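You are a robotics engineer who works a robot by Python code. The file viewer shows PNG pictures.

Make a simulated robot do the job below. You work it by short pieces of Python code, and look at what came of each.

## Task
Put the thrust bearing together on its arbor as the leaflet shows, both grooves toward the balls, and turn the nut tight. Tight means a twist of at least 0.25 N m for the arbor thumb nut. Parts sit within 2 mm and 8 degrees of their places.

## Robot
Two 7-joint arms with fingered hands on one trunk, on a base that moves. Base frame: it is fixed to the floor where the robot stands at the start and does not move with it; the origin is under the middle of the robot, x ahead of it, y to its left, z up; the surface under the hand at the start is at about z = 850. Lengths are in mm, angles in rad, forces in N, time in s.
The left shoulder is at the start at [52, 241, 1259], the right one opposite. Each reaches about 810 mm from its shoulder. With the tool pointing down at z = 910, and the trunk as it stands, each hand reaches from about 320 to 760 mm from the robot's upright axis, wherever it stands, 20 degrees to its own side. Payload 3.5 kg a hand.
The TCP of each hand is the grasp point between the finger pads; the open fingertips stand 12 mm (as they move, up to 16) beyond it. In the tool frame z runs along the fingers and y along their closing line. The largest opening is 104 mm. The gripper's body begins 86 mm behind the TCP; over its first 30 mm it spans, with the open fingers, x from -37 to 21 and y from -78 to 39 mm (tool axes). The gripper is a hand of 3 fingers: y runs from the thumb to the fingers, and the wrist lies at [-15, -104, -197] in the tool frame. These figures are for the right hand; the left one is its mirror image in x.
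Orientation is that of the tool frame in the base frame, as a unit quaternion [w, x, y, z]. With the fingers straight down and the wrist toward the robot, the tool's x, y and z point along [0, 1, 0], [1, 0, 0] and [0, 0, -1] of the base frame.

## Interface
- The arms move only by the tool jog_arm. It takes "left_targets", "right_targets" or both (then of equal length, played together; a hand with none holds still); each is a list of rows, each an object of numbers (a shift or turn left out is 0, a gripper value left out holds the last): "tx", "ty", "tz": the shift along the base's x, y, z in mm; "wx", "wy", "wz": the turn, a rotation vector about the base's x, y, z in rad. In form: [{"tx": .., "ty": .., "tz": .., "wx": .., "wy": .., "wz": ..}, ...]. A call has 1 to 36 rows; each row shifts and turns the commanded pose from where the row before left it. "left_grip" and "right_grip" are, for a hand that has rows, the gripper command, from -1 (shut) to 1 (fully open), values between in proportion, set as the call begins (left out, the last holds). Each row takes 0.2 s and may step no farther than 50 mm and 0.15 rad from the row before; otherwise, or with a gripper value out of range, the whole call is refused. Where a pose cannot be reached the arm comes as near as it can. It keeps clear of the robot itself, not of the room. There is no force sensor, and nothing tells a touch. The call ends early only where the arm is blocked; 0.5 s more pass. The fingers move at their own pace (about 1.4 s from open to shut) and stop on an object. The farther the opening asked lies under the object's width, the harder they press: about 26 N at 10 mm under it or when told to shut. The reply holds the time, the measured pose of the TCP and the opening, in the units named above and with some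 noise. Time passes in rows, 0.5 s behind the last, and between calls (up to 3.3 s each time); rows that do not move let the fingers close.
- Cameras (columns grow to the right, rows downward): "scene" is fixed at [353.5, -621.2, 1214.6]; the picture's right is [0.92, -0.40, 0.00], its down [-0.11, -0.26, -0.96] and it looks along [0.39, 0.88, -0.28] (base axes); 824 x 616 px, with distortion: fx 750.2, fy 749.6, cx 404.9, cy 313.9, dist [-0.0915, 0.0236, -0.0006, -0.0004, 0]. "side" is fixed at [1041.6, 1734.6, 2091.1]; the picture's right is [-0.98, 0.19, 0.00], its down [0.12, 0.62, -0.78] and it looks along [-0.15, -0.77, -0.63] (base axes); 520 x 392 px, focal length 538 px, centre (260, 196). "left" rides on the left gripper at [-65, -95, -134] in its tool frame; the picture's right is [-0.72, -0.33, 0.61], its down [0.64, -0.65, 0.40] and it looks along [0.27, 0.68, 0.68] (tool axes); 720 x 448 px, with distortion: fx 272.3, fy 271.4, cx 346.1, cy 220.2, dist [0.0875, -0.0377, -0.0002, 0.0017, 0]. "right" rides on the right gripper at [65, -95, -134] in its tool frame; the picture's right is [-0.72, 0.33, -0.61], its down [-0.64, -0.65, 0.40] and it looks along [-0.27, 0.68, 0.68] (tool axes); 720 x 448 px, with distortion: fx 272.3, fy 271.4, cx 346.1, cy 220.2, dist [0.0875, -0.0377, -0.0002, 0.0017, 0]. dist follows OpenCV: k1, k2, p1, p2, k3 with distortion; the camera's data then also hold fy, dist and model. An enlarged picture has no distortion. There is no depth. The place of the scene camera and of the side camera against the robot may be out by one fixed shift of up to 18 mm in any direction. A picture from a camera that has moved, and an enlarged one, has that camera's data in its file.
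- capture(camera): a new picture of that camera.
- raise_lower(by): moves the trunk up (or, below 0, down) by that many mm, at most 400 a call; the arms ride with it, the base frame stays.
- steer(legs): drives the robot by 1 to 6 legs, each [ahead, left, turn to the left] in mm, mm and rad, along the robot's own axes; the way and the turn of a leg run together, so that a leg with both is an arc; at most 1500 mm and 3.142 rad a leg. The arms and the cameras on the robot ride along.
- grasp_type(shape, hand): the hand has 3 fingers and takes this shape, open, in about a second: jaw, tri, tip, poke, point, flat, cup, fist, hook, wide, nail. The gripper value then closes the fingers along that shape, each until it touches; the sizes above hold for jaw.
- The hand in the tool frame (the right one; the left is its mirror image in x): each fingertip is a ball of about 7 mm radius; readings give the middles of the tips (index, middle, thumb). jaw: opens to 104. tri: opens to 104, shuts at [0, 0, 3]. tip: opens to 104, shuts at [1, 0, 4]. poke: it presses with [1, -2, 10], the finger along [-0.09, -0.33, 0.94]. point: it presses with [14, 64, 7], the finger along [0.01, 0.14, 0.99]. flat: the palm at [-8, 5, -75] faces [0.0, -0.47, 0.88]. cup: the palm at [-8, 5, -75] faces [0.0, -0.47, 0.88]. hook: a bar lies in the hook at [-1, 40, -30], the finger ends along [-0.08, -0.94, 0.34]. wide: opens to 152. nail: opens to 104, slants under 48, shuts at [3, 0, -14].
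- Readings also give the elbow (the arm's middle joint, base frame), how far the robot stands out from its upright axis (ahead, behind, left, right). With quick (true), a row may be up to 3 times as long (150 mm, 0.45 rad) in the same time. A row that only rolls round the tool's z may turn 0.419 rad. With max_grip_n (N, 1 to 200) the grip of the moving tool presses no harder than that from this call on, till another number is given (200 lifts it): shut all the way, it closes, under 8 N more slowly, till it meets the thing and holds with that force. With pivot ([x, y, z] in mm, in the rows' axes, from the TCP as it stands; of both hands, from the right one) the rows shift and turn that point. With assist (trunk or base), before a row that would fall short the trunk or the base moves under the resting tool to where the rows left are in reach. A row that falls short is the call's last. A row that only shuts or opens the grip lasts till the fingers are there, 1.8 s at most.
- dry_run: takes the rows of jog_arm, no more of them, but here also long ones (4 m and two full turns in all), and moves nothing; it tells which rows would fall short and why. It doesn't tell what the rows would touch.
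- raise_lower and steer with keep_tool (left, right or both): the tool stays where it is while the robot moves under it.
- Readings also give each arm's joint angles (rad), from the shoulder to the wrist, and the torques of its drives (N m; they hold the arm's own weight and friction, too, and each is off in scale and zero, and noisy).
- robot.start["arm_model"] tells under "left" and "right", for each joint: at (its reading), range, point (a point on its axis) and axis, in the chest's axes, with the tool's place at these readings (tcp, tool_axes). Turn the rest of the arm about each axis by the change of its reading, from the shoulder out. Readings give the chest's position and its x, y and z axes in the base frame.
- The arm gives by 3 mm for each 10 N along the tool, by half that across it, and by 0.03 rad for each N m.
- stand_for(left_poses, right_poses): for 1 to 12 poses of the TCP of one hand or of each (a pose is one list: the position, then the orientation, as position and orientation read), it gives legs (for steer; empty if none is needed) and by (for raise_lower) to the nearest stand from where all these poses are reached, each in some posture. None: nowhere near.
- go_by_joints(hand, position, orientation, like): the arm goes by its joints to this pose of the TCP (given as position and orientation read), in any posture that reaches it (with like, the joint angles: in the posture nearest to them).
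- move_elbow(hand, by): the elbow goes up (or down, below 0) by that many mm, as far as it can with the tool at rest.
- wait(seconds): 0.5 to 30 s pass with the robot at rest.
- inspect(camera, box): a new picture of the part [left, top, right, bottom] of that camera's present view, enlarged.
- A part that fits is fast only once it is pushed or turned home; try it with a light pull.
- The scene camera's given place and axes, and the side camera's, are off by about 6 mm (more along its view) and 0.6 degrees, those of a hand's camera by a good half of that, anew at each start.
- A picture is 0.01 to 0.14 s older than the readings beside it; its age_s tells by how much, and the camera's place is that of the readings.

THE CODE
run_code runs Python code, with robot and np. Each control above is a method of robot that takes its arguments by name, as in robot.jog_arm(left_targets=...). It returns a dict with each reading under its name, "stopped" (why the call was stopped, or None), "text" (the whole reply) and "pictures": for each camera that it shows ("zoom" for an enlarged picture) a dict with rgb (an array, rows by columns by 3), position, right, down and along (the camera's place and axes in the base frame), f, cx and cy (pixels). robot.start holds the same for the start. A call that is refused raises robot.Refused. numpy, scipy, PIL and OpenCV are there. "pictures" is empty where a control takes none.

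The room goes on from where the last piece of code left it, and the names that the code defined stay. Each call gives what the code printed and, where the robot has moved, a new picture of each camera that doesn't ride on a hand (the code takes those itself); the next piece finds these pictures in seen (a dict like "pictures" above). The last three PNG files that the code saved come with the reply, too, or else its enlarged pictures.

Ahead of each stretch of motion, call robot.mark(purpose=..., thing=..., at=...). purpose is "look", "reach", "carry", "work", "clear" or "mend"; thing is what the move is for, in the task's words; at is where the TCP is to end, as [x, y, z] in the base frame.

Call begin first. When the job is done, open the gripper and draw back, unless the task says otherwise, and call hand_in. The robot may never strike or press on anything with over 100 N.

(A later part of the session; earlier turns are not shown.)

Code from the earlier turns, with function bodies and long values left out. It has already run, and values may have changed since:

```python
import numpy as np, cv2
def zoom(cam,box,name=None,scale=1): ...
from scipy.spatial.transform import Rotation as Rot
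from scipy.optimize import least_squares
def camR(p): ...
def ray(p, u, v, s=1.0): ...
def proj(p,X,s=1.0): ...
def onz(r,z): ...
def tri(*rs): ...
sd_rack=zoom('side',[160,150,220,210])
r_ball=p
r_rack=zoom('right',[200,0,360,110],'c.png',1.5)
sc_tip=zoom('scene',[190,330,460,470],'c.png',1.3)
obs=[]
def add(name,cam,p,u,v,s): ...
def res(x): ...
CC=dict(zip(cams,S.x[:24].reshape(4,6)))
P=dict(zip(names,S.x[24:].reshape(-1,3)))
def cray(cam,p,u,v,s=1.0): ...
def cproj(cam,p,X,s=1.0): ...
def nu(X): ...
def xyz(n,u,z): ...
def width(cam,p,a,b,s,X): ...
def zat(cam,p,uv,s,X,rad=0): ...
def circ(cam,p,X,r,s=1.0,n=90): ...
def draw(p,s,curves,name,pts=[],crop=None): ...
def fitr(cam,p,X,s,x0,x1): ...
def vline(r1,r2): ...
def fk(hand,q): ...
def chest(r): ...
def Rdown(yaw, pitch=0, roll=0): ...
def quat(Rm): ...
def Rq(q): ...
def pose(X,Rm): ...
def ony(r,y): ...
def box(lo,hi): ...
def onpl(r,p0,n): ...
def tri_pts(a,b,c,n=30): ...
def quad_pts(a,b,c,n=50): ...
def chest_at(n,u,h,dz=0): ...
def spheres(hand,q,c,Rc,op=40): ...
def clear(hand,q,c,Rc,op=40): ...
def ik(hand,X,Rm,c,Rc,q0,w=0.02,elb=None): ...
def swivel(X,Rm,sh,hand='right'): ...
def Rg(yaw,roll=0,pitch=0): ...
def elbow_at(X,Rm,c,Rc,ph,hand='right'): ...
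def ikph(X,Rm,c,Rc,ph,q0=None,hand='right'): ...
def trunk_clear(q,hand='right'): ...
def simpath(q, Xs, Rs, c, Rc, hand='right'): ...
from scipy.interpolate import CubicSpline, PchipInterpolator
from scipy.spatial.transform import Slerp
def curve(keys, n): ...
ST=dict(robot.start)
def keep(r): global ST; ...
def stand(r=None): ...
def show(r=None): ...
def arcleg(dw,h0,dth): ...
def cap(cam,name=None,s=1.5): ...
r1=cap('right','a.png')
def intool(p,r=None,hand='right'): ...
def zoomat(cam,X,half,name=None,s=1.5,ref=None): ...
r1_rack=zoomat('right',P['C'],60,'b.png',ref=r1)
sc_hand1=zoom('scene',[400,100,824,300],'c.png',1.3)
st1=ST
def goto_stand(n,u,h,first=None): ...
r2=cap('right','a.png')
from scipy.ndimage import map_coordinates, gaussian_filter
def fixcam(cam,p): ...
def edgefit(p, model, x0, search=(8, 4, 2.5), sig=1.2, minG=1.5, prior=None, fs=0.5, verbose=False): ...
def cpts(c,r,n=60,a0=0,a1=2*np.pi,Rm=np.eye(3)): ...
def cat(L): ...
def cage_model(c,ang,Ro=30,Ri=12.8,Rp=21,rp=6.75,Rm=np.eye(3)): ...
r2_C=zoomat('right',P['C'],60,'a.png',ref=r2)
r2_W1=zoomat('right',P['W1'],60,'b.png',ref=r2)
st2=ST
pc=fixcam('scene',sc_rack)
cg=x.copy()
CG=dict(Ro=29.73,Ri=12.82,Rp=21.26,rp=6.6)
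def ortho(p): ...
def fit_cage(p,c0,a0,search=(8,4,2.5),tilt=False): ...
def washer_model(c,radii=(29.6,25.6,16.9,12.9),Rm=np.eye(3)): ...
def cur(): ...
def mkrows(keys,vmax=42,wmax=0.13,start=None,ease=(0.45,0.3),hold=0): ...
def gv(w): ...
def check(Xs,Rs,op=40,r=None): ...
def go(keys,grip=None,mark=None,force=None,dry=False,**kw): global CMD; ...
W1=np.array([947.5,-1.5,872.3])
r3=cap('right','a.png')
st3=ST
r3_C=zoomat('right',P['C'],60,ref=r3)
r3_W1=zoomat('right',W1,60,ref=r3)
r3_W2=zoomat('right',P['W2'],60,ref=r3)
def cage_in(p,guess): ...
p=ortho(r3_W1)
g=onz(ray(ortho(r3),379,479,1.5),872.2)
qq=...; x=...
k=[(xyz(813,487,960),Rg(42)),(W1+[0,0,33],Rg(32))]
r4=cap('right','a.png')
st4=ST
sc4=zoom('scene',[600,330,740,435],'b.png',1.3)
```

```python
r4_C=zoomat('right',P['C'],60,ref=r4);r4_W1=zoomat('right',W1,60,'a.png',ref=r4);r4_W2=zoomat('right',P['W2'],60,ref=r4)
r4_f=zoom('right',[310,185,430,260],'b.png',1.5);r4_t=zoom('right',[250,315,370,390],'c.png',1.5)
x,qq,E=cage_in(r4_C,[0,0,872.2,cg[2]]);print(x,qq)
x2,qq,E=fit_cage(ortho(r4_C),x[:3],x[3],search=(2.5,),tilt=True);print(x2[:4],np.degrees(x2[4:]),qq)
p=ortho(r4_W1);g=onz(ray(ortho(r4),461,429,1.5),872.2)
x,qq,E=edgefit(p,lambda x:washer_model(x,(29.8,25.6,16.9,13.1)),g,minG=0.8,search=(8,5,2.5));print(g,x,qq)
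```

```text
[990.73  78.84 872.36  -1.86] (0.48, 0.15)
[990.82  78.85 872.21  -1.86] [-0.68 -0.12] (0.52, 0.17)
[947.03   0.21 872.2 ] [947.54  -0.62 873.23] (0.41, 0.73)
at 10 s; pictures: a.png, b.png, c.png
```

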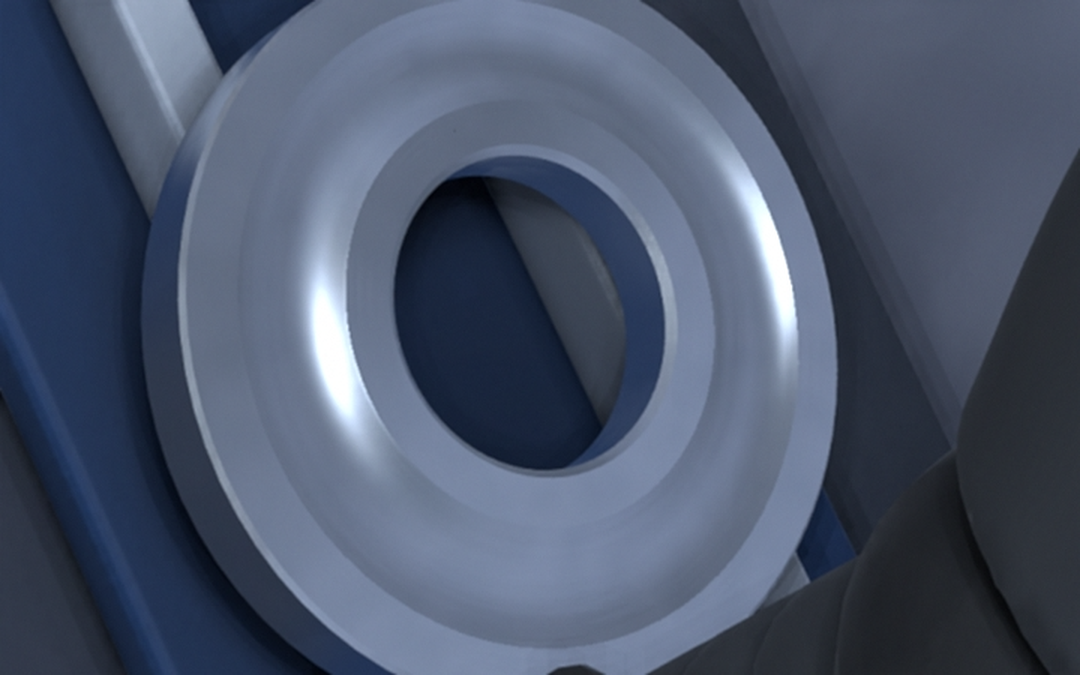

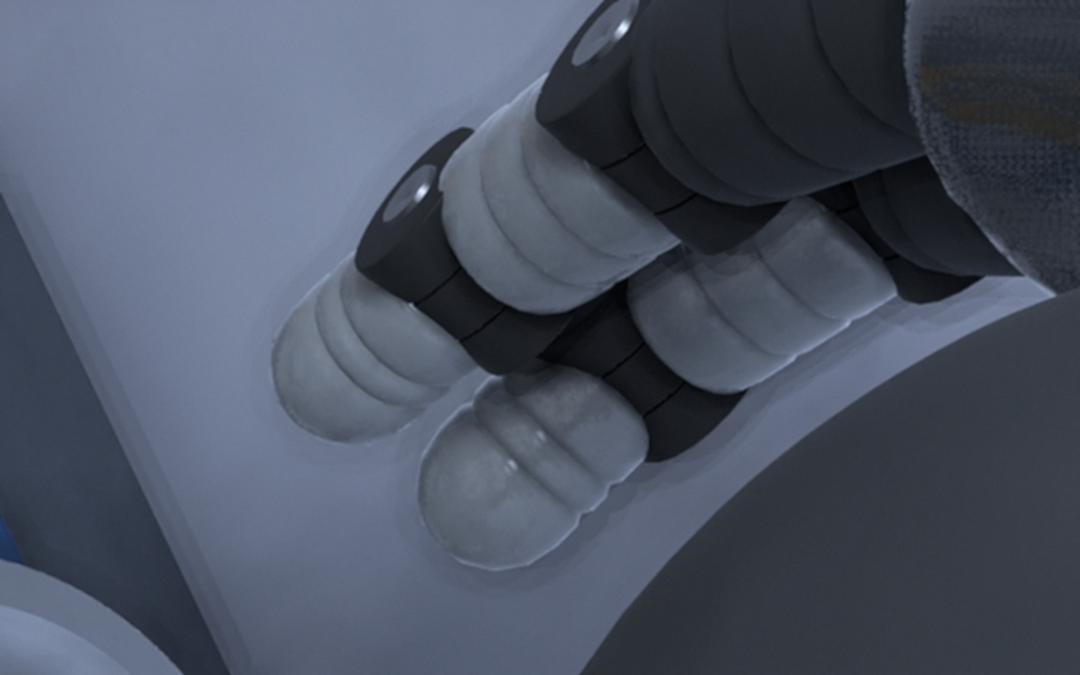

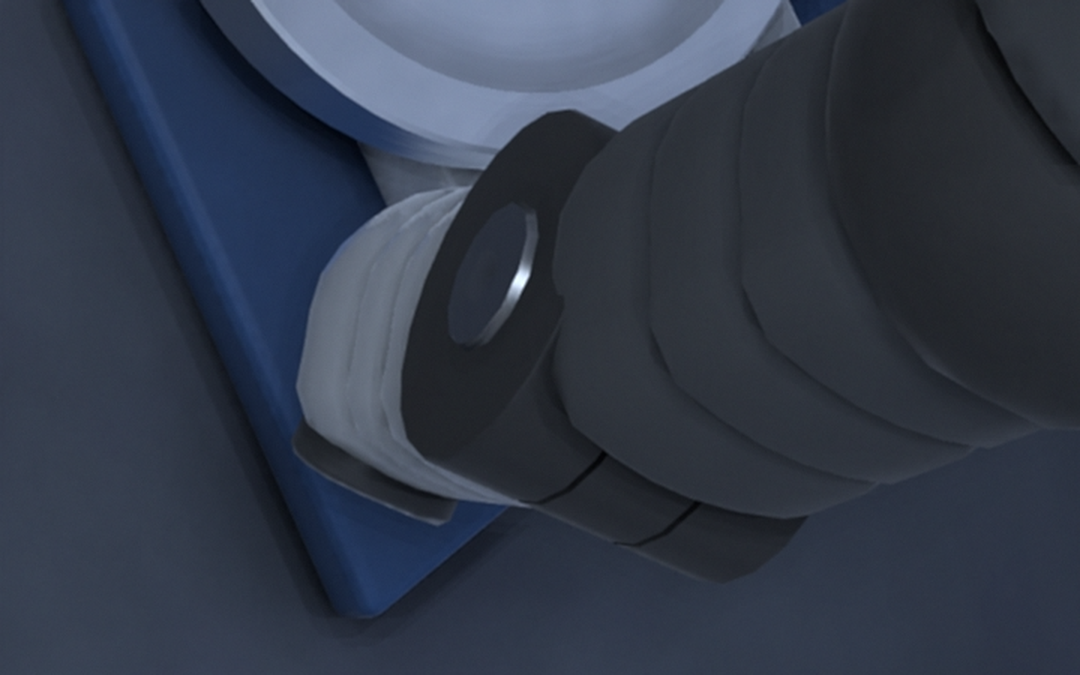

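```python
def grad_img(p,sig):
    im=p['rgb'].astype(float);g=np.zeros(im.shape[:2])
    for i in range(3):
        b=gaussian_filter(im[...,i],sig);gy,gx=np.gradient(b);g+=gx*gx+gy*gy
    return np.sqrt(g)
def coarse(p,model,x0,span=5,step=0.5,sig=2.5,extra=None):
    G=np.minimum(grad_img(p,sig),6);best=(-1,None)
    for ex in (extra or [np.zeros(len(x0))]):
        X=model(np.array(x0)+ex)[0]
        for dx in np.arange(-span,span+.01,step):
            for dy in np.arange(-span,span+.01,step):
                uv=proj(p,X+[dx,dy,0]);s=map_coordinates(G,[uv[:,1],uv[:,0]],order=1).mean()
                if s>best[0]: x=np.array(x0,float)+ex;x[0]+=dx;x[1]+=dy;best=(s,x)
    return best[1]
def zoomobj(cam,X,R,name=None,s=1.5,ref=None):
    ref=ref or cap(cam);uv=circ(cam,ref,X,R);H,W=ref['rgb'].shape[:2];lo_=uv.min(0);hi_=uv.max(0);m=(lo_+hi_)/2
    hw=max((hi_-lo_)[0]/2,(hi_-lo_)[1]/2*W/H,W/12);hh=hw*H/W
    m=np.clip(m,[hw,hh],[W-hw,H-hh]) if hw<W/2 else m
    return zoom(cam,[int(round(v)) for v in [max(0,m[0]-hw),max(0,m[1]-hh),min(W,m[0]+hw),min(H,m[1]+hh)]],name,s)
mC=lambda x:cage_model(x[:3],x[3],**CG)
mW=lambda x:washer_model(x,(29.8,25.6,16.9,13.1))
r4_C=zoomobj('right',P['C'],40,ref=r4);r4_W1=zoomobj('right',W1,40,ref=r4);r4_W2=zoomobj('right',P['W2'],40,ref=r4)
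FITS={}
for key,p,m,x0 in [(('r1','C'),r1_rack,mC,[990.7,70.5,872.2,cg[2]]),(('r2','C'),r2_C,mC,[991,76,872.2,cg[2]]),(('r3','C'),r3_C,mC,[991,76,872.2,cg[2]]),(('r4','C'),r4_C,mC,[991,77,872.2,cg[2]]),
    (('r1','W1'),r1_rack,mW,[947,-6,872.2]),(('r2','W1'),r2_W1,mW,[946,-2,872.2]),(('r3','W1'),r3_W1,mW,[946,-1,872.2]),(('r4','W1'),r4_W1,mW,[947,0,872.2]),(('r0','W1'),r_rack,mW,[949,-2,872.2])]:
    p=ortho(p);x=coarse(p,m,x0);x,qq,E=edgefit(p,m,x,minG=0.8,search=(5,3,2.5));FITS[key]=(p,x);print(key,x,qq)
mW2=lambda x:washer_model(x,(29.8,13.1))
for key,p,m,x0 in [(('r3','W2'),r3_W2,mW2,[1036,154,872.2]),(('r4','W2'),r4_W2,mW2,[1036,154,872.2]),(('scene','W2'),pc,mW2,P['W2'])]:
    p=ortho(p);x=coarse(p,m,x0);x,qq,E=edgefit(p,m,x,minG=0.8,search=(5,3,2.5));FITS[key]=(p,x);print(key,x,qq)
for r,p in [(robot.start,robot.start['pictures']['right']),(st1,r1),(st2,r2),(st3,r3),(st4,r4)]:
    a,b=intool(p,r);c,Rc=chest(r);pf,Rf,_,_=fk('right',r['right_joint angles'])
    print(a,np.degrees(Rot.from_matrix(b@intool(r1,st1)[1].T).as_rotvec()),'| fk:',(Rc@Rf).T@(p['position']-c-Rc@pf),np.degrees(Rot.from_matrix((Rc@Rf).T@camR(p)@intool(r1,st1)[1].T).as_rotvec()))
```

```text
('r1', 'C') [997.28  75.07 867.49  -1.92] (0.23, 0.93)
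('r2', 'C') [990.19  76.1  873.39  -1.91] (0.23, 1.0)
('r3', 'C') [990.87  76.56 871.86  -1.91] (0.35, 1.0)
('r4', 'C') [992.34  77.58 872.21  -1.91] (0.38, 0.98)
('r1', 'W1') [952.21  -3.44 868.34] (0.38, 0.81)
('r2', 'W1') [945.63  -2.06 873.83] (0.34, 0.8)
('r3', 'W1') [946.22  -1.73 872.79] (0.37, 0.81)
('r4', 'W1') [947.58  -0.64 873.14] (0.33, 0.78)
('r0', 'W1') [941.8   -0.58 877.64] (0.48, 0.4)
('r3', 'W2') [1034.59  154.19  872.27] (0.37, 0.59)
('r4', 'W2') [1035.94  155.29  872.59] (0.45, 0.55)
('scene', 'W2') [1041.96  158.71  871.33] (0.35, 0.61)
[  64.77  -92.79 -133.8 ] [ 0.13 -0.04 -0.07] | fk: [  66.23  -94.16 -133.93] [ 0.13 -0.05  0.05]
[  64.86  -93.08 -135.08] [ 0. -0.  0.] | fk: [  65.74  -93.69 -135.48] [-0.04  0.11  0.18]
[  65.25  -95.19 -135.24] [-0.01  0.05 -0.03] | fk: [  65.05  -94.05 -134.9 ] [ 0.08 -0.01 -0.02]
[  64.36  -95.18 -134.42] [0.16 0.01 0.1 ] | fk: [  64.05  -95.33 -135.67] [0.06 0.01 0.02]
[  63.67  -94.54 -134.18] [-0.11 -0.01  0.06] | fk: [  63.96  -94.35 -136.19] [-0.04  0.09  0.05]
at 10 s; pictures: 079_zoom.png, 080_zoom.png, 081_zoom.png
```

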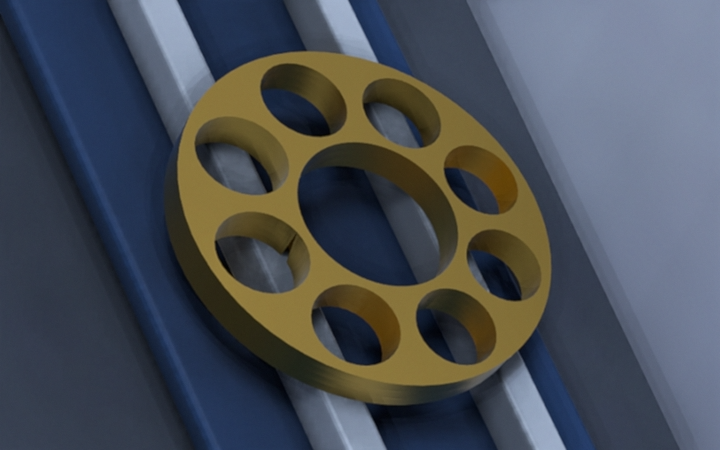

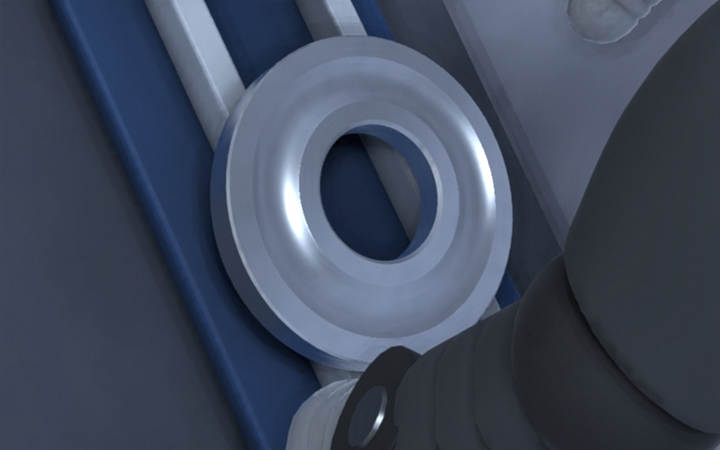

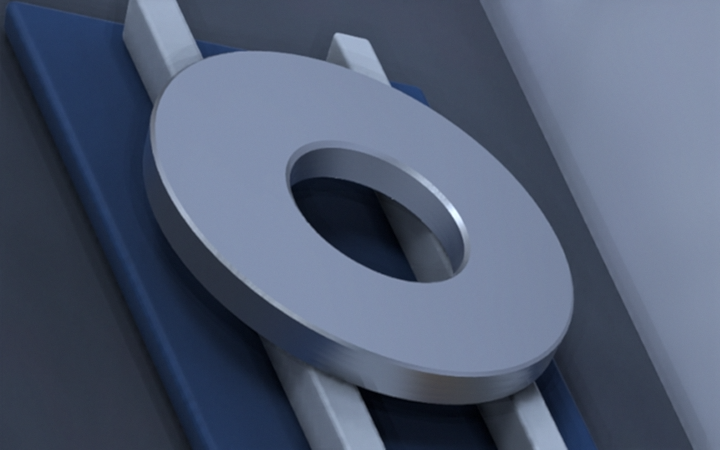

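```python
def orth(M): Uu,_,Vt=np.linalg.svd(M);return Uu@Vt
MG_t=np.array([64.8,-94.5,-134.4]);MG_R=orth(sum(intool(p,r)[1] for r,p in [(robot.start,robot.start['pictures']['right']),(st1,r1),(st2,r2),(st3,r3),(st4,r4)]))
STN={};HOBS=[];FOBS=[];TIPS=[]
def tool_from_pic(p):
    Rt=orth(camR(p))@MG_R.T;return p['position']-Rt@MG_t,Rt
def station(k,r,p):
    X,Rt=tool_from_pic(p);STN[k]=dict(X=X,R=Rt,Xr=np.array(r['right_position'],float))
def hobs(k,name,p,uv=None,s=1,X=None,sig=0.15,rsig=None):
    o=p['position'];d=ray(p,*uv,s)[1] if X is None else (X[:3]-o)/np.linalg.norm(X[:3]-o)
    HOBS.append((k,name,orth(camR(p)).T@d,None if X is None or rsig is None else np.linalg.norm(X[:3]-o),sig,rsig))
def fobs(cam,name,p,uv=None,s=1,X=None,sig=0.25):
    # X: a point fitted in the picture p (possibly corrected by fixcam)
    if X is None: o,d=ray(p,*uv,s)
    else:
        raw=robot.start['pictures'][cam];d=orth(camR(raw))@(orth(camR(p)).T@(X[:3]-p['position']));d/=np.linalg.norm(d);o=raw['position']
    FOBS.append((cam,name,np.array(o,float),d,sig))
for k,r,p in [('r0',robot.start,robot.start['pictures']['right']),('r1',st1,r1),('r2',st2,r2),('r3',st3,r3),('r4',st4,r4)]: station(k,r,p)
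for n,c,(o,d) in obs:
    if n in ('th','mi') or (c=='scene' and n in('W1','W2','C')): continue
    if c=='right': HOBS.append(('r0',n,orth(camR(r_ball)).T@d,None,0.8 if n[0]=='L' else 0.3,None))
    else: FOBS.append((c,n,o,d,0.8 if n[0]=='L' else 0.3))
fobs('scene','C',pc,X=np.r_[cg[:2],872.2],sig=.15);fobs('scene','W1',pc,X=np.array([951.1,-0.02,872.2]),sig=.15);fobs('scene','W2',pc,X=FITS[('scene','W2')][1],sig=.15)
for (k,n),(p,x) in FITS.items():
    if k in('scene','r0'): continue
    hobs(k,n,p,X=x,rsig=(1.0 if k!='r1' else 3) if n=='C' else None)
def tipname(k,i,r): n=f'tip_{k}_{i}';TIPS.append((n,k,np.array(r['right_fingertips'][i])));return n
for i,(uvh,ph,uvs) in enumerate([((346,367),r4_f,(714,297)),((497,489),r4_f,(797,331)),((425,335),r4_t,(284,395))]):
    n=tipname('r4',i,st4);hobs('r4',n,ph,uvh,1.5,sig=0.5 if i<2 else 1.5);fobs('scene',n,sc4,uvs,1.3,sig=0.5)
for i,uv in [(2,(134,556)),(1,(903,464))]: fobs('scene',tipname('r0',i,robot.start),sc_tip,uv,1.3,sig=0.7)
for i,uv in [(2,(122,528)),(1,(838,496)),(0,(747,476))]: fobs('scene',tipname('r1',i,st1),sc_hand1,uv,1.3,sig=0.7)
from scipy.sparse import lil_matrix
EQZ=[('pb','TA1b',0,.5),('TB1b','TA1b',0,.5),('Lbn','Lbf',0,1),('W1','W2',0,.2),('A1','B4',0,.2)]
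BA=dict(P=dict(P),CC={c:CC[c].copy() for c in ('scene','side','left')},HE=np.zeros(6),D={})
def bundle(psig=0.6,verbose=True):
    global MT_t,MT_R
    ks=list(STN);tn={t[0]:t for t in TIPS};ns=sorted({o[1] for o in HOBS}|{o[1] for o in FOBS});cs=['scene','side','left']
    def init(n):
        if n in BA['P']: return BA['P'][n]
        if n in tn: s=STN[tn[n][1]];return s['X']+s['R']@tn[n][2]
        rs=[(STN[k]['X']+STN[k]['R']@MG_t,STN[k]['R']@MG_R@d) for k,m,d,*_ in HOBS if m==n]+[(o,d) for c,m,o,d,_ in FOBS if m==n]
        return tri(*rs)[0] if len(rs)>1 else onz(rs[0],880)
    x0=np.r_[np.concatenate([BA['CC'][c] for c in cs]),BA['HE'],1.0,np.concatenate([BA['D'].get(k,np.zeros(6)) for k in ks]),np.concatenate([init(n) for n in ns])]
    def un(x): return dict(zip(cs,x[:18].reshape(3,6))),x[18:24],x[24],dict(zip(ks,x[25:25+6*len(ks)].reshape(-1,6))),dict(zip(ns,x[25+6*len(ks):].reshape(-1,3)))
    def f(x):
        C,he,sc,D,Pp=un(x);out=[];Mt=MG_t+he[:3];MR=Rot.from_rotvec(he[3:]).as_matrix()@MG_R
        T={k:(STN[k]['X']+D[k][:3],Rot.from_rotvec(D[k][3:]).as_matrix()@STN[k]['R']) for k in ks};CR={c:Rot.from_rotvec(C[c][3:]).as_matrix() for c in cs}
        for k,n,d,rg,sg,rs in HOBS:
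            X,Rt=T[k];dd=Rt@(MR@d);e=Pp[n]-X-Rt@Mt;t=e@dd;out+=list((e-dd*t)/sg)
            if rg is not None: out.append((t-sc*rg)/rs)
        for c,n,o,d,sg in FOBS:
            dd=CR[c]@d;e=Pp[n]-o-C[c][:3];out+=list((e-dd*(e@dd))/sg)
        for n,k,v in TIPS:
            if n in Pp: X,Rt=T[k];out+=list((Pp[n]-X-Rt@v)/0.7)
        for c,(sp,sa) in zip(cs,[(10,.008),(10,.008),(2.5,.005)]): out+=list(C[c][:3]/sp)+list(C[c][3:]/sa)
        out+=list(he[:3]/2.5)+list(he[3:]/.005)+[(sc-1)/.01]
        for k in ks: out+=list(D[k][:3]/psig)+list(D[k][3:]/.0012)+list((T[k][0]-STN[k]['Xr'])/1.0)
        for a,b,dz,sg in EQZ: out.append((Pp[a][2]-Pp[b][2]-dz)/sg)
        return np.array(out)
    sc=np.r_[np.tile([1,1,1,.001,.001,.001],4),.001,np.tile([1,1,1,.001,.001,.001],len(ks)),np.ones(3*len(ns))]
    so=least_squares(f,x0,x_scale=sc,loss='soft_l1',f_scale=1.5,max_nfev=25)
    C,he,s_,D,Pp=un(so.x);BA.update(P=Pp,CC=C,HE=he,D=D,sc=s_);CC.update(C)
    MT_t=MG_t+he[:3];MT_R=Rot.from_rotvec(he[3:]).as_matrix()@MG_R
    if verbose:
        print('cost',round(so.cost,1),'n',len(so.fun),'max',np.abs(so.fun).max().round(1),'scale',round(s_,4),'HE',he[:3],np.degrees(he[3:]))
        for c in cs: print(c,C[c][:3],np.degrees(C[c][3:]))
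        for k in ks: print(k,'pic',D[k][:3],np.degrees(D[k][3:]),'reading',STN[k]['X']+D[k][:3]-STN[k]['Xr'])
    return Pp
Q=bundle()
for n in ['W1','C','W2','A1','B4','nut','arb','pb','TA1b','Ltl']: print(n,Q[n],Q[n]-P[n])
T4=(STN['r4']['X']+BA['D']['r4'][:3],Rot.from_rotvec(BA['D']['r4'][3:]).as_matrix()@STN['r4']['R'])
for n,k,v in TIPS[:3]: print(n,T4[1].T@(Q[n]-T4[0]),v)
print('W1 in tool',T4[1].T@(Q['W1']-T4[0]))
```

```text
cost 37.0 n 436 max 1.9 scale 1.0005 HE [-2.04  1.27  0.07] [-0.37  0.23 -0.36]
scene [-10.51  -3.74 -11.18] [ 0.86 -0.24  0.34]
side [ 2.6  -2.36 -5.72] [ 0.11 -0.37 -0.16]
left [-4.06 -2.38 -1.81] [ 0.03 -0.04  0.12]
r0 pic [-0.23  0.05  0.53] [ 0.03 -0.06 -0.01] reading [ 1.36  0.05 -0.18]
r1 pic [-0.74  0.03 -0.4 ] [-0.01  0.1   0.1 ] reading [0.76 0.1  0.33]
r2 pic [ 0.21 -0.29 -0.37] [-0.02  0.    0.  ] reading [-0.5   0.12  0.49]
r3 pic [0.55 0.16 0.31] [ 0.02 -0.03 -0.03] reading [-0.29 -0.7   0.12]
r4 pic [-0.1   0.62 -0.13] [ 0.   -0.01 -0.02] reading [ 0.17 -0.61 -0.09]
W1 [950.32  -0.75 873.14] [-0.75 -0.61  1.06]
C [994.55  77.78 872.96] [-0.63  0.17  0.61]
W2 [1038.7   156.23  873.06] [-1.13  0.14  0.95]
A1 [495.47 -43.65 865.25] [ 0.26 -1.79  0.4 ]
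B4 [ 576.44 -142.5   865.24] [ 0.51 -1.44  0.42]
nut [538.53 152.87 865.35] [-0.5  -1.88  0.34]
arb [943.6  730.96 898.63] [-3.01 -1.01  0.38]
pb [1009.12  748.66  850.63] [-3.1  -0.8   0.46]
TA1b [488.4  -16.32 850.77] [ 0.17 -1.81  0.4 ]
Ltl [ 989.86  283.2  1113.85] [-1.55 -0.19  0.37]
tip_r4_0 [ 5.51 45.61  4.12] [ 5.3 45.7  4.3]
tip_r4_1 [-11.59  46.18   4.16] [-11.5  46.2   4.5]
tip_r4_2 [ -0.08 -46.88   3.51] [ -0.2 -46.6   3. ]
W1 in tool [ 0.35  3.02 33.48]
at 10 s; pictures: none, as the robot has not moved
```

```python
P.update({k:v for k,v in Q.items() if not k.startswith('tip')})
def hand(p):
    # picture with the calibrated camera pose
    X,Rt=tool_from_pic(p);q=dict(p);q['position']=X+Rt@MT_t;q['right'],q['down'],q['along']=(Rt@MT_R).T;return q
def toolpic(p):
    q=dict(p);q['position']=MT_t.copy();q['right'],q['down'],q['along']=MT_R.T;return q
Rt=Rg(32);Xg=P['W1']-Rt@np.array([-2.3,0,-1.0]+np.zeros(3))*np.array([1,1,0]);Xg[2]=P['W1'][2]+1.0
print(Xg,T4[0])
go([(np.r_[Xg[:2],890],Rt),(Xg,Rt)],start=T4,vmax=14)
r5=cap('right');st5=ST
r5_W1=zoomobj('right',P['W1'],48,'a.png',ref=r5)
sc5=zoom('scene',[610,350,740,440],'b.png',1.3)
p=hand(r5_W1);x,qq,E=edgefit(p,mW,coarse(p,mW,P['W1'],span=2),minG=0.8,search=(5,3,2.5));X5,R5=tool_from_pic(r5);print(x,qq,R5.T@(x-X5))
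```

```text
[950.27   1.55 874.14] [947.17  -0.91 906.61]
t 11.3 tcp [814.49 489.   872.9 ] ypr [31.73 -0.06  0.25] w 78.5 elbow [ 649.  211. 1235.] q [ 1.6   1.18 -2.14  1.59  0.73 -0.61  1.34]
   stand [137.14 394.45  49.96] chest z 1257.3 tilt 0.089 leaf 46 14 wall 10 tips [[5.3, 45.7, 4.3], [-11.5, 46.2, 4.5], [-0.2, -46.6, 3.0]]
[949.31  -1.08 870.76] (0.4, 0.6) [-3.5  -0.43  1.49]
at 11 s; pictures: scene, side, a.png, b.png
```

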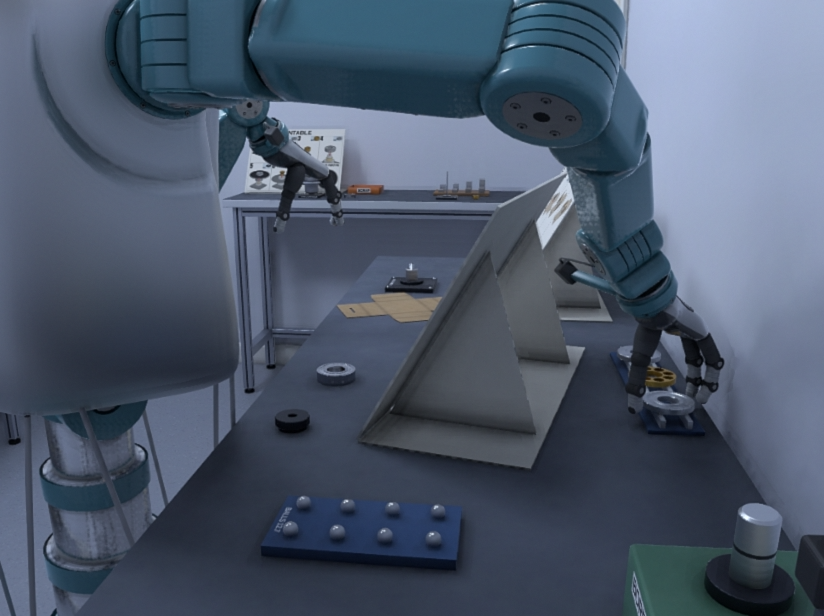

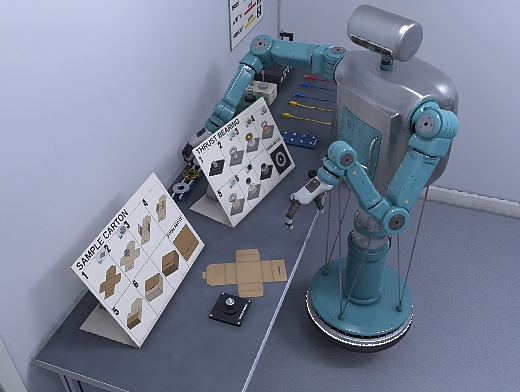

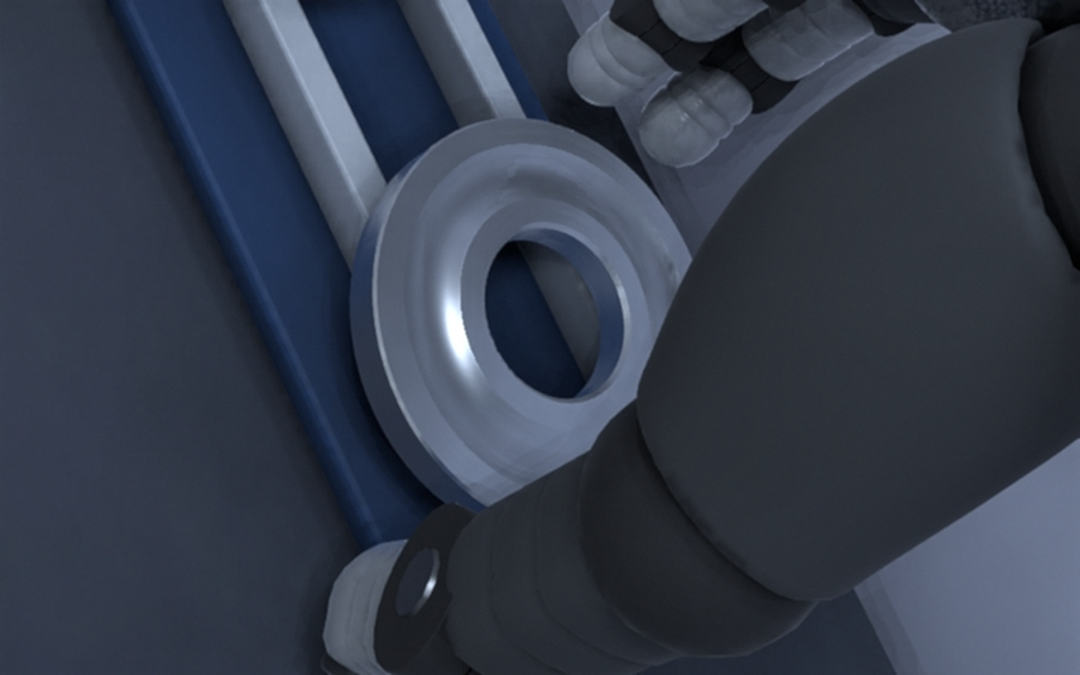

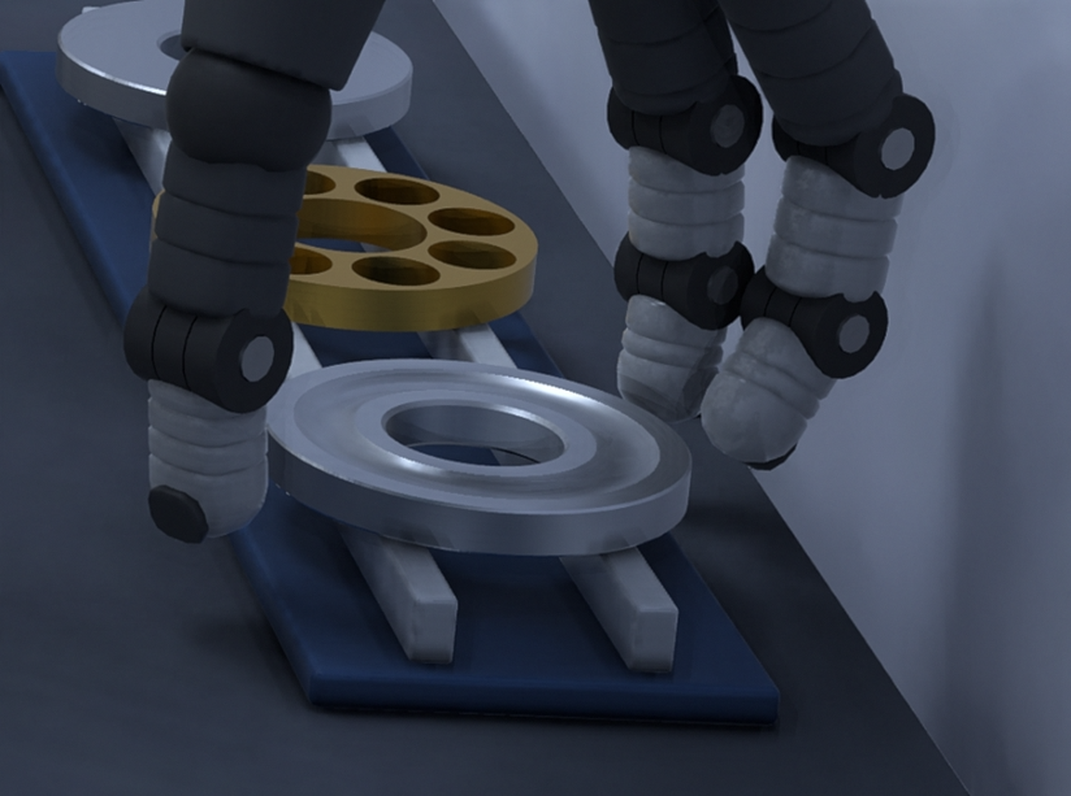

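```python
def grip(g,force=None,n=1):
    a=dict(right_targets=[{'tx':0.0}]*n,right_grip=g)
    if force is not None: a['max_grip_n']=force
    r=keep(robot.jog_arm(**a));show();return r
grip(-1,14)
r6=cap('right');st6=ST
r6_W1=zoomobj('right',P['W1'],44,'a.png',ref=r6)
sc6=zoom('scene',[610,350,740,440],'b.png',1.3)
def ringT(x): return Rot.from_rotvec([x[3],x[4],0]).as_matrix()
def held_washer(p,x0=(-3,0,1.3,0,0),radii=(29.8,25.6,16.9,13.1),name=None):
    p=toolpic(p);m=lambda x:washer_model(x[:3],radii,Rm=ringT(x))
    x,qq,E=edgefit(p,m,coarse(p,m,x0,span=3),minG=0.8,search=(5,3,2.5))
    if name: draw(p,1.5,[proj(p,m(x)[0],1.5)],name)
    return x,qq
for pp in (r5_W1,r6_W1):
    x,qq=held_washer(pp,name='c.png');print(x[:3],np.degrees(x[3:]),qq)
```

```text
t 12.9 tcp [814.54 488.91 872.7 ] ypr [31.73 -0.06  0.25] w 52.8 elbow [ 649.  211. 1235.] q [ 1.6   1.18 -2.13  1.59  0.73 -0.61  1.34]
   stand [137.14 394.45  49.96] chest z 1257.2 tilt 0.089 leaf 46 14 wall 10 tips [[6.4, 32.9, 3.7], [-11.8, 33.8, 3.5], [0.2, -35.1, 2.6]]
[-3.37 -0.66  1.16] [-0.06  0.04] (0.39, 0.58)
[-4.98  1.6   3.06] [-1.06  0.16] (0.39, 0.54)
at 13 s; pictures: scene, side, a.png, b.png, c.png
```

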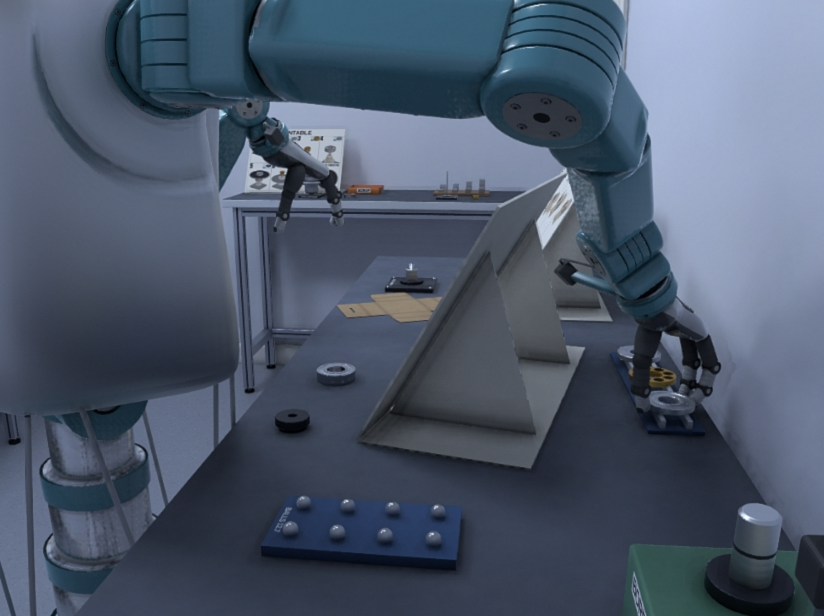

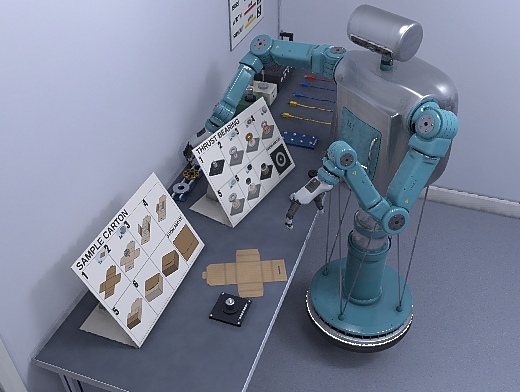

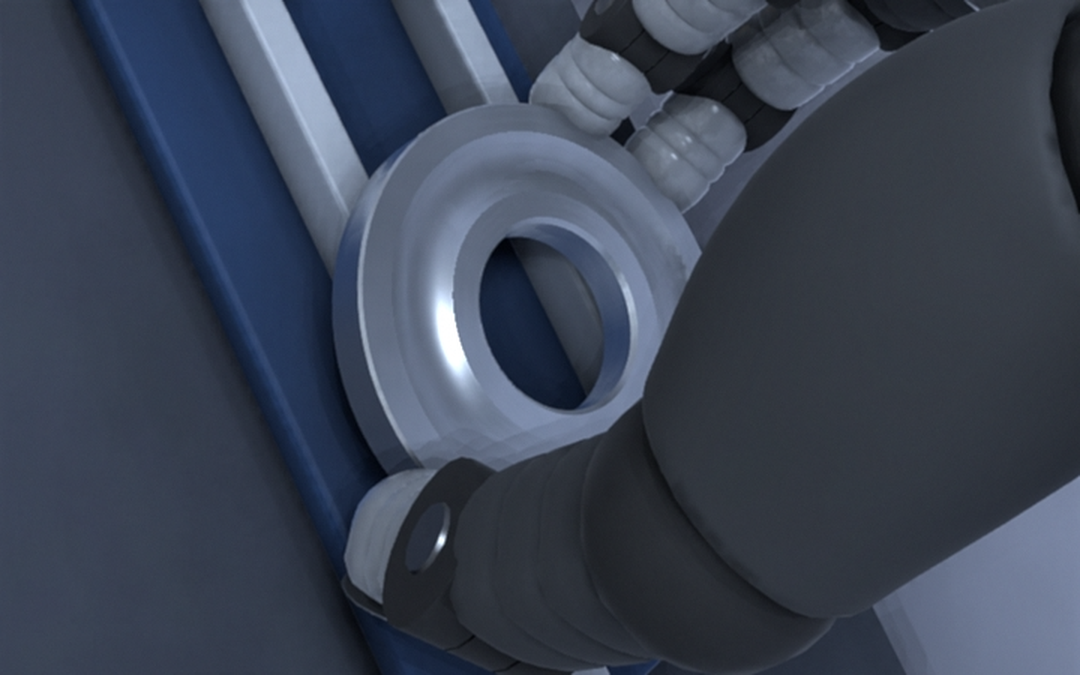

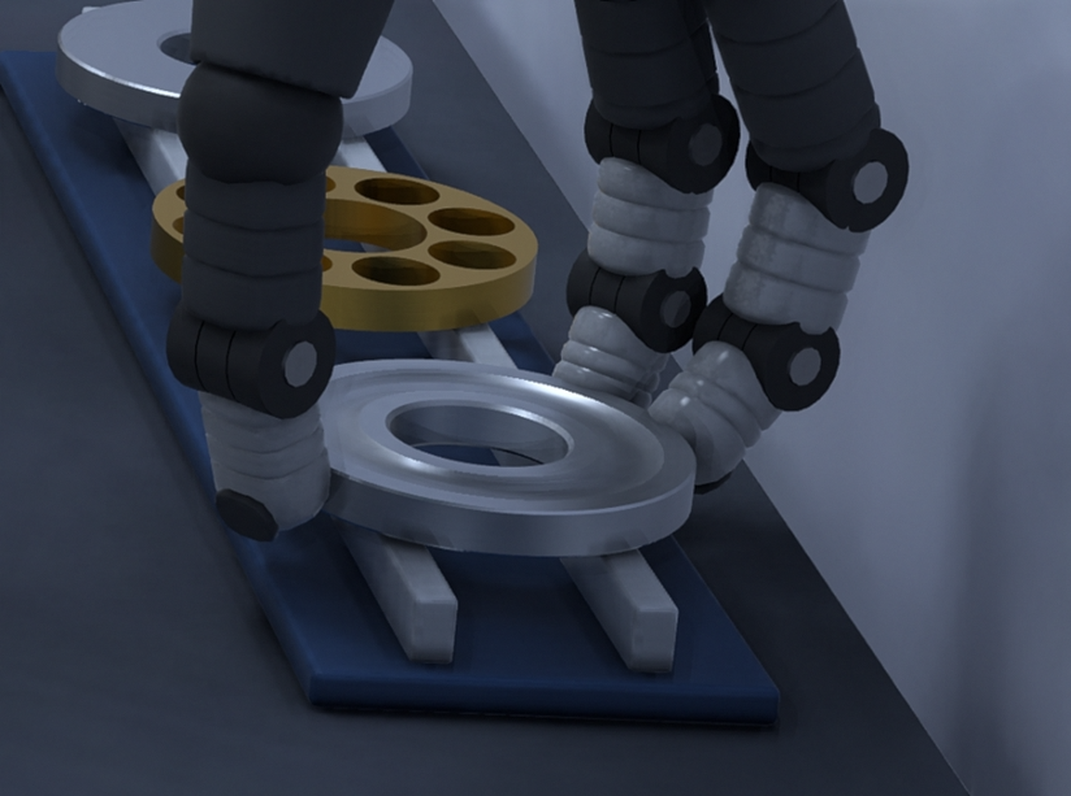

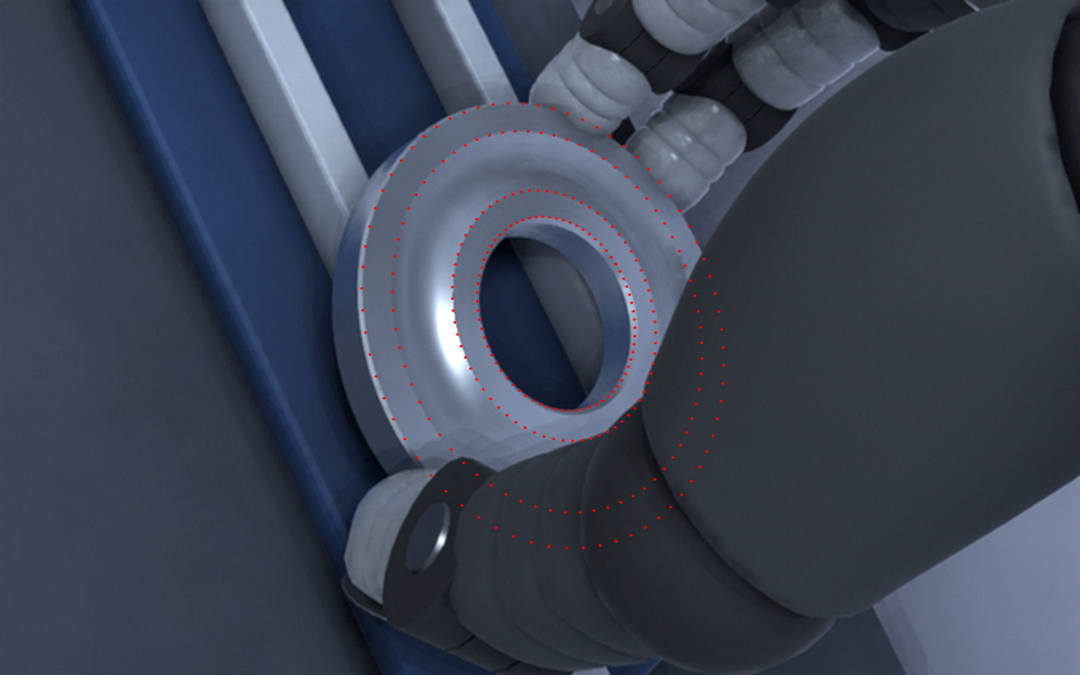

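```python
BS=(-60,734,50)
ARB=P['arb'].copy();print(nu(ARB))
Xcar=ARB-xyz(BS[0]-137,BS[1]-394,0);Xcar[2]=1160;print(nu(Xcar))
k=[(CMD[0]+[0,0,22],Rg(32)),(xyz(813,488,1010),Rg(50)),(xyz(790,535,1140),Rg(52)),(xyz(720,650,1168),Rg(52)),(Xcar,Rg(52))]
go(k,start=CMD,dry=True,ease=(0.2,0.3))
```

```text
[ 436.96 1110.74  898.63]
[ 633.96  770.74 1160.  ]
model: ik err 0.0 leaf [(46, 14), (48, 14), (54, 19), (38, 27), (35, 27), (54, 27), (85, 27), (115, 26), (110, 26), (98, 26), (84, 26), (74, 26), (70, 26), (62, 24), (65, 24), (75, 24), (81, 24)] wall 10 end q [ 2.07  0.49 -1.86  1.45  1.41 -1.13  1.  ] elbow [ 611.  401. 1359.]
16 every row is in reach
right fingertips at the last pose, as now bent (base frame): [[967.0, 357.0, 1157.0], [975.0, 340.0, 1157.0], [906.0, 327.0, 1159.0]]
at 13 s; pictures: scene, side
```

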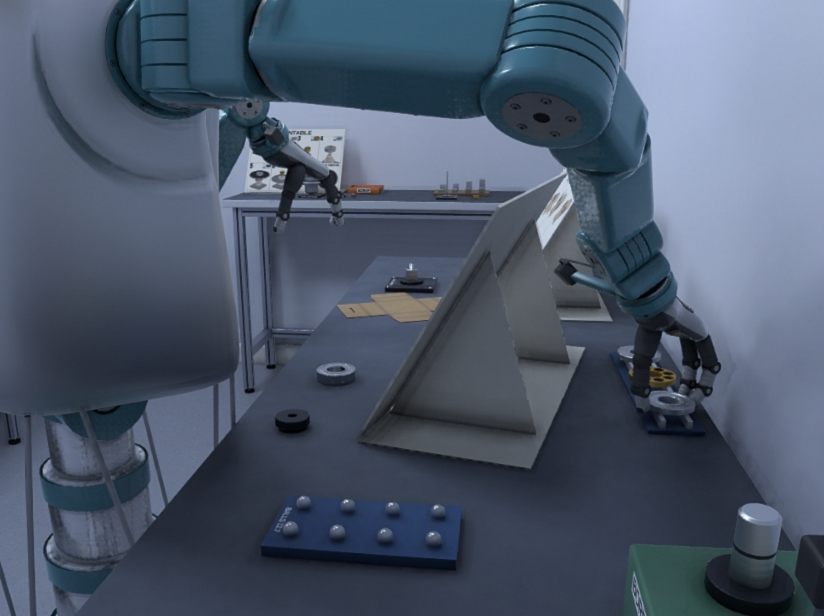

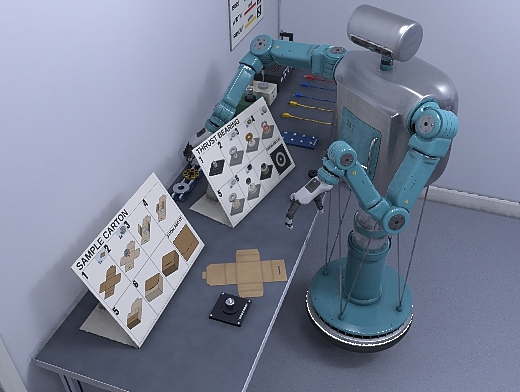

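```python
go(k,start=CMD,ease=(0.2,0.3),mark=('carry','lower grooved washer',np.r_[ARB[:2],874]))
r7=cap('right');st7=ST
HB=[262,225,412,318]
r7_h=zoom('right',[250,220,430,332],'a.png',1.5)
x,qq=held_washer(r7_h,x0=(-4,1,2,0,0));print(x[:3],np.degrees(x[3:]),qq)
```

```text
t 16.7 tcp [ 630.49  772.12 1164.6 ] ypr [51.7   0.02  0.23] w 51.7 elbow [ 611.  401. 1366.] q [ 2.07  0.48 -1.86  1.45  1.41 -1.13  1.01]
   stand [137.14 394.45  49.96] chest z 1260.1 tilt 0.087 leaf 86 24 wall 205 tips [[5.9, 32.0, 3.5], [-10.6, 33.0, 5.0], [0.2, -35.1, 2.6]]
[-4.62 -0.71 -0.46] [0.75 2.09] (0.45, 0.67)
at 17 s; pictures: scene, side, a.png
```

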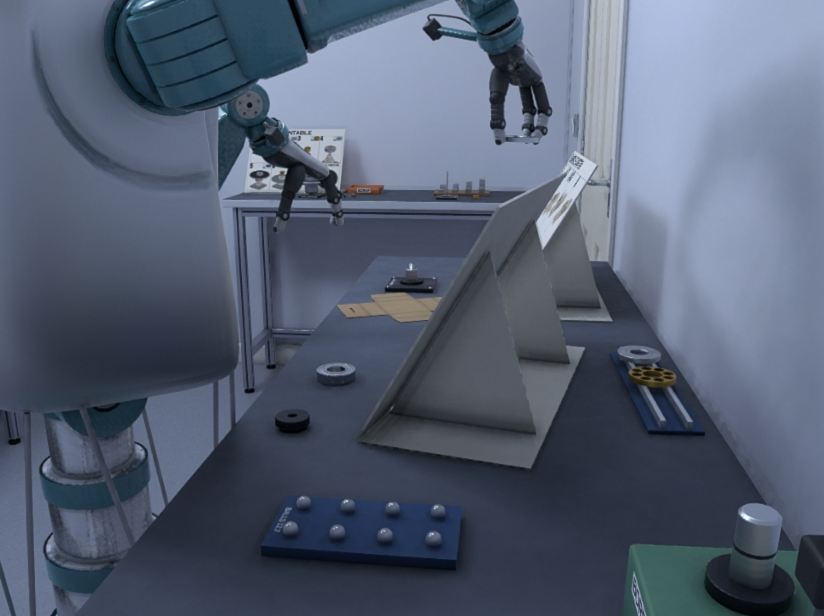

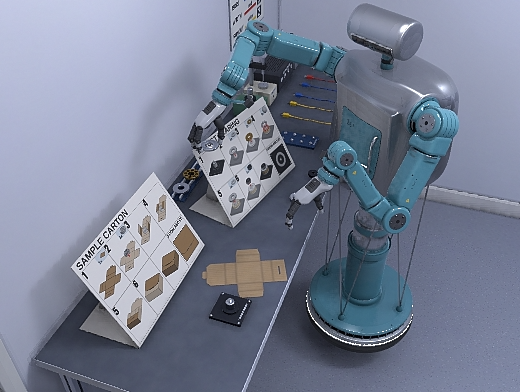

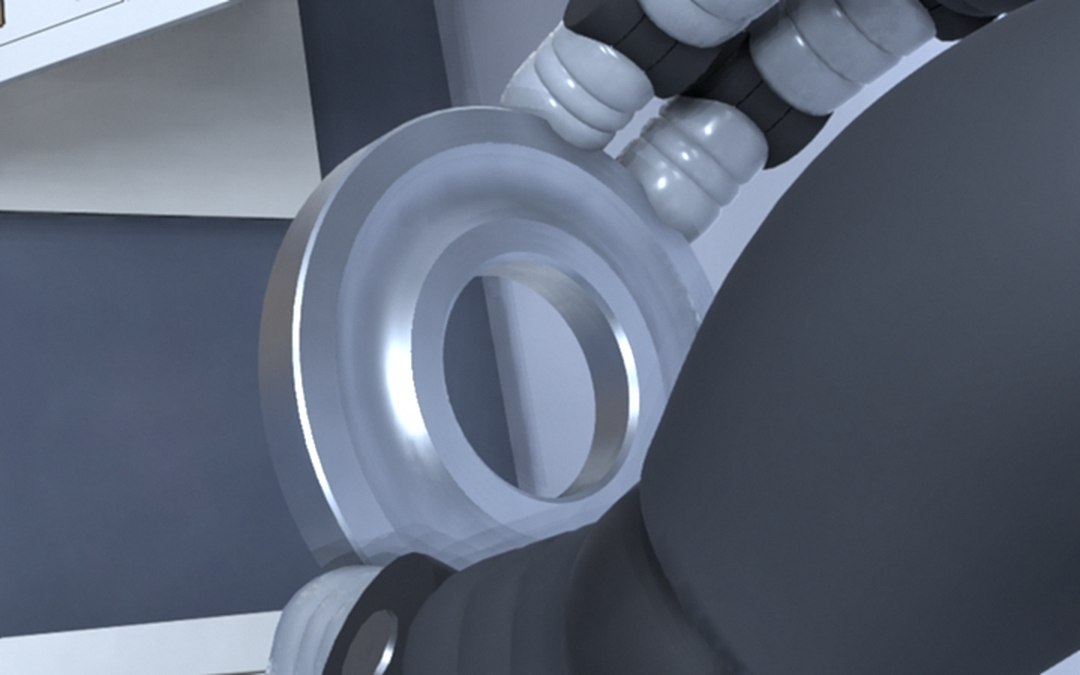

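```python
sc7=zoom('scene',[470,100,574,178],'a.png',1.3);sd7=zoom('side',[180,115,240,165],'b.png',2)
# washer model with visible edges only
def vis_arc(c,r,dz,Rm,cam,near,n=60,margin=0.15):
    X,T=cpts(np.array(c)+Rm@[0,0,dz],r,n,Rm=Rm);rad=(X-X.mean(0))/r;v=cam-X;v-=np.outer(v@Rm[:,2],Rm[:,2]);v/=np.linalg.norm(v,axis=1)[:,None]
    s=(rad*v).sum(1);return (s>margin) if near else (s<-margin)
def make_model(spec,cam,c0,R0,mask=None):
    # spec rows: (r,dz,side) side: 0 all, 1 near half, -1 far half, or (side,margin)
    sel=[]
    for r,dz,sd in spec:
        sd,mg=sd if isinstance(sd,tuple) else (sd,0.15)
        m=np.ones(72,bool) if sd==0 else vis_arc(c0,r,dz,R0,cam,sd>0,72,mg)
        if mask is not None: m&=mask(cpts(np.array(c0)+R0@[0,0,dz],r,72,Rm=R0)[0])
        sel.append(m)
    def m(c,Rm,sp=spec):
        L=[cpts(np.array(c)+Rm@[0,0,dz],r,72,Rm=Rm) for r,dz,_ in sp];return cat([(a[s],b[s]) for (a,b),s in zip(L,sel)])
    return m
p=hand(r4_W1);d4=BA['D']['r4'];c=P['W1']-d4[:3]
spec=[(29.8,-0.5,(-1,.6)),(25.6,0,0),(16.9,0,0),(13.2,0,0),(12.5,-6.1,(-1,.5)),(29.8,-6.2,(1,.3)),(29.3,0,1),(12.5,-0.6,-1)]
m=make_model(spec,p['position'],c,np.eye(3))
def sp_of(x): return [(x[3],-0.5,0),(x[4],0,0),(x[5],0,0),(x[6],0,0),(x[7],x[8],0),(x[3],x[8],0),(x[9],0,0),(x[7],x[10],0)]
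x,qq,E=edgefit(p,lambda x:m([x[0],x[1],c[2]],np.eye(3),sp_of(x)),[c[0],c[1],0,29.8,25.6,16.9,13.2,12.5,-6.1,29.3,-0.6],search=(3,2),minG=0.6);print(x,qq,c)
draw(p,1.5,[proj(p,m([x[0],x[1],c[2]],np.eye(3),sp_of(x))[0],1.5)],'c.png');wx=x
```

```text
[     950.48       -1.41 -1621640.41       30.18       25.66       16.95       13.08       12.52       -6.67       29.7        -0.84] (0.28, 0.88) [950.42  -1.37 873.27]
at 17 s; pictures: a.png, b.png, c.png
```

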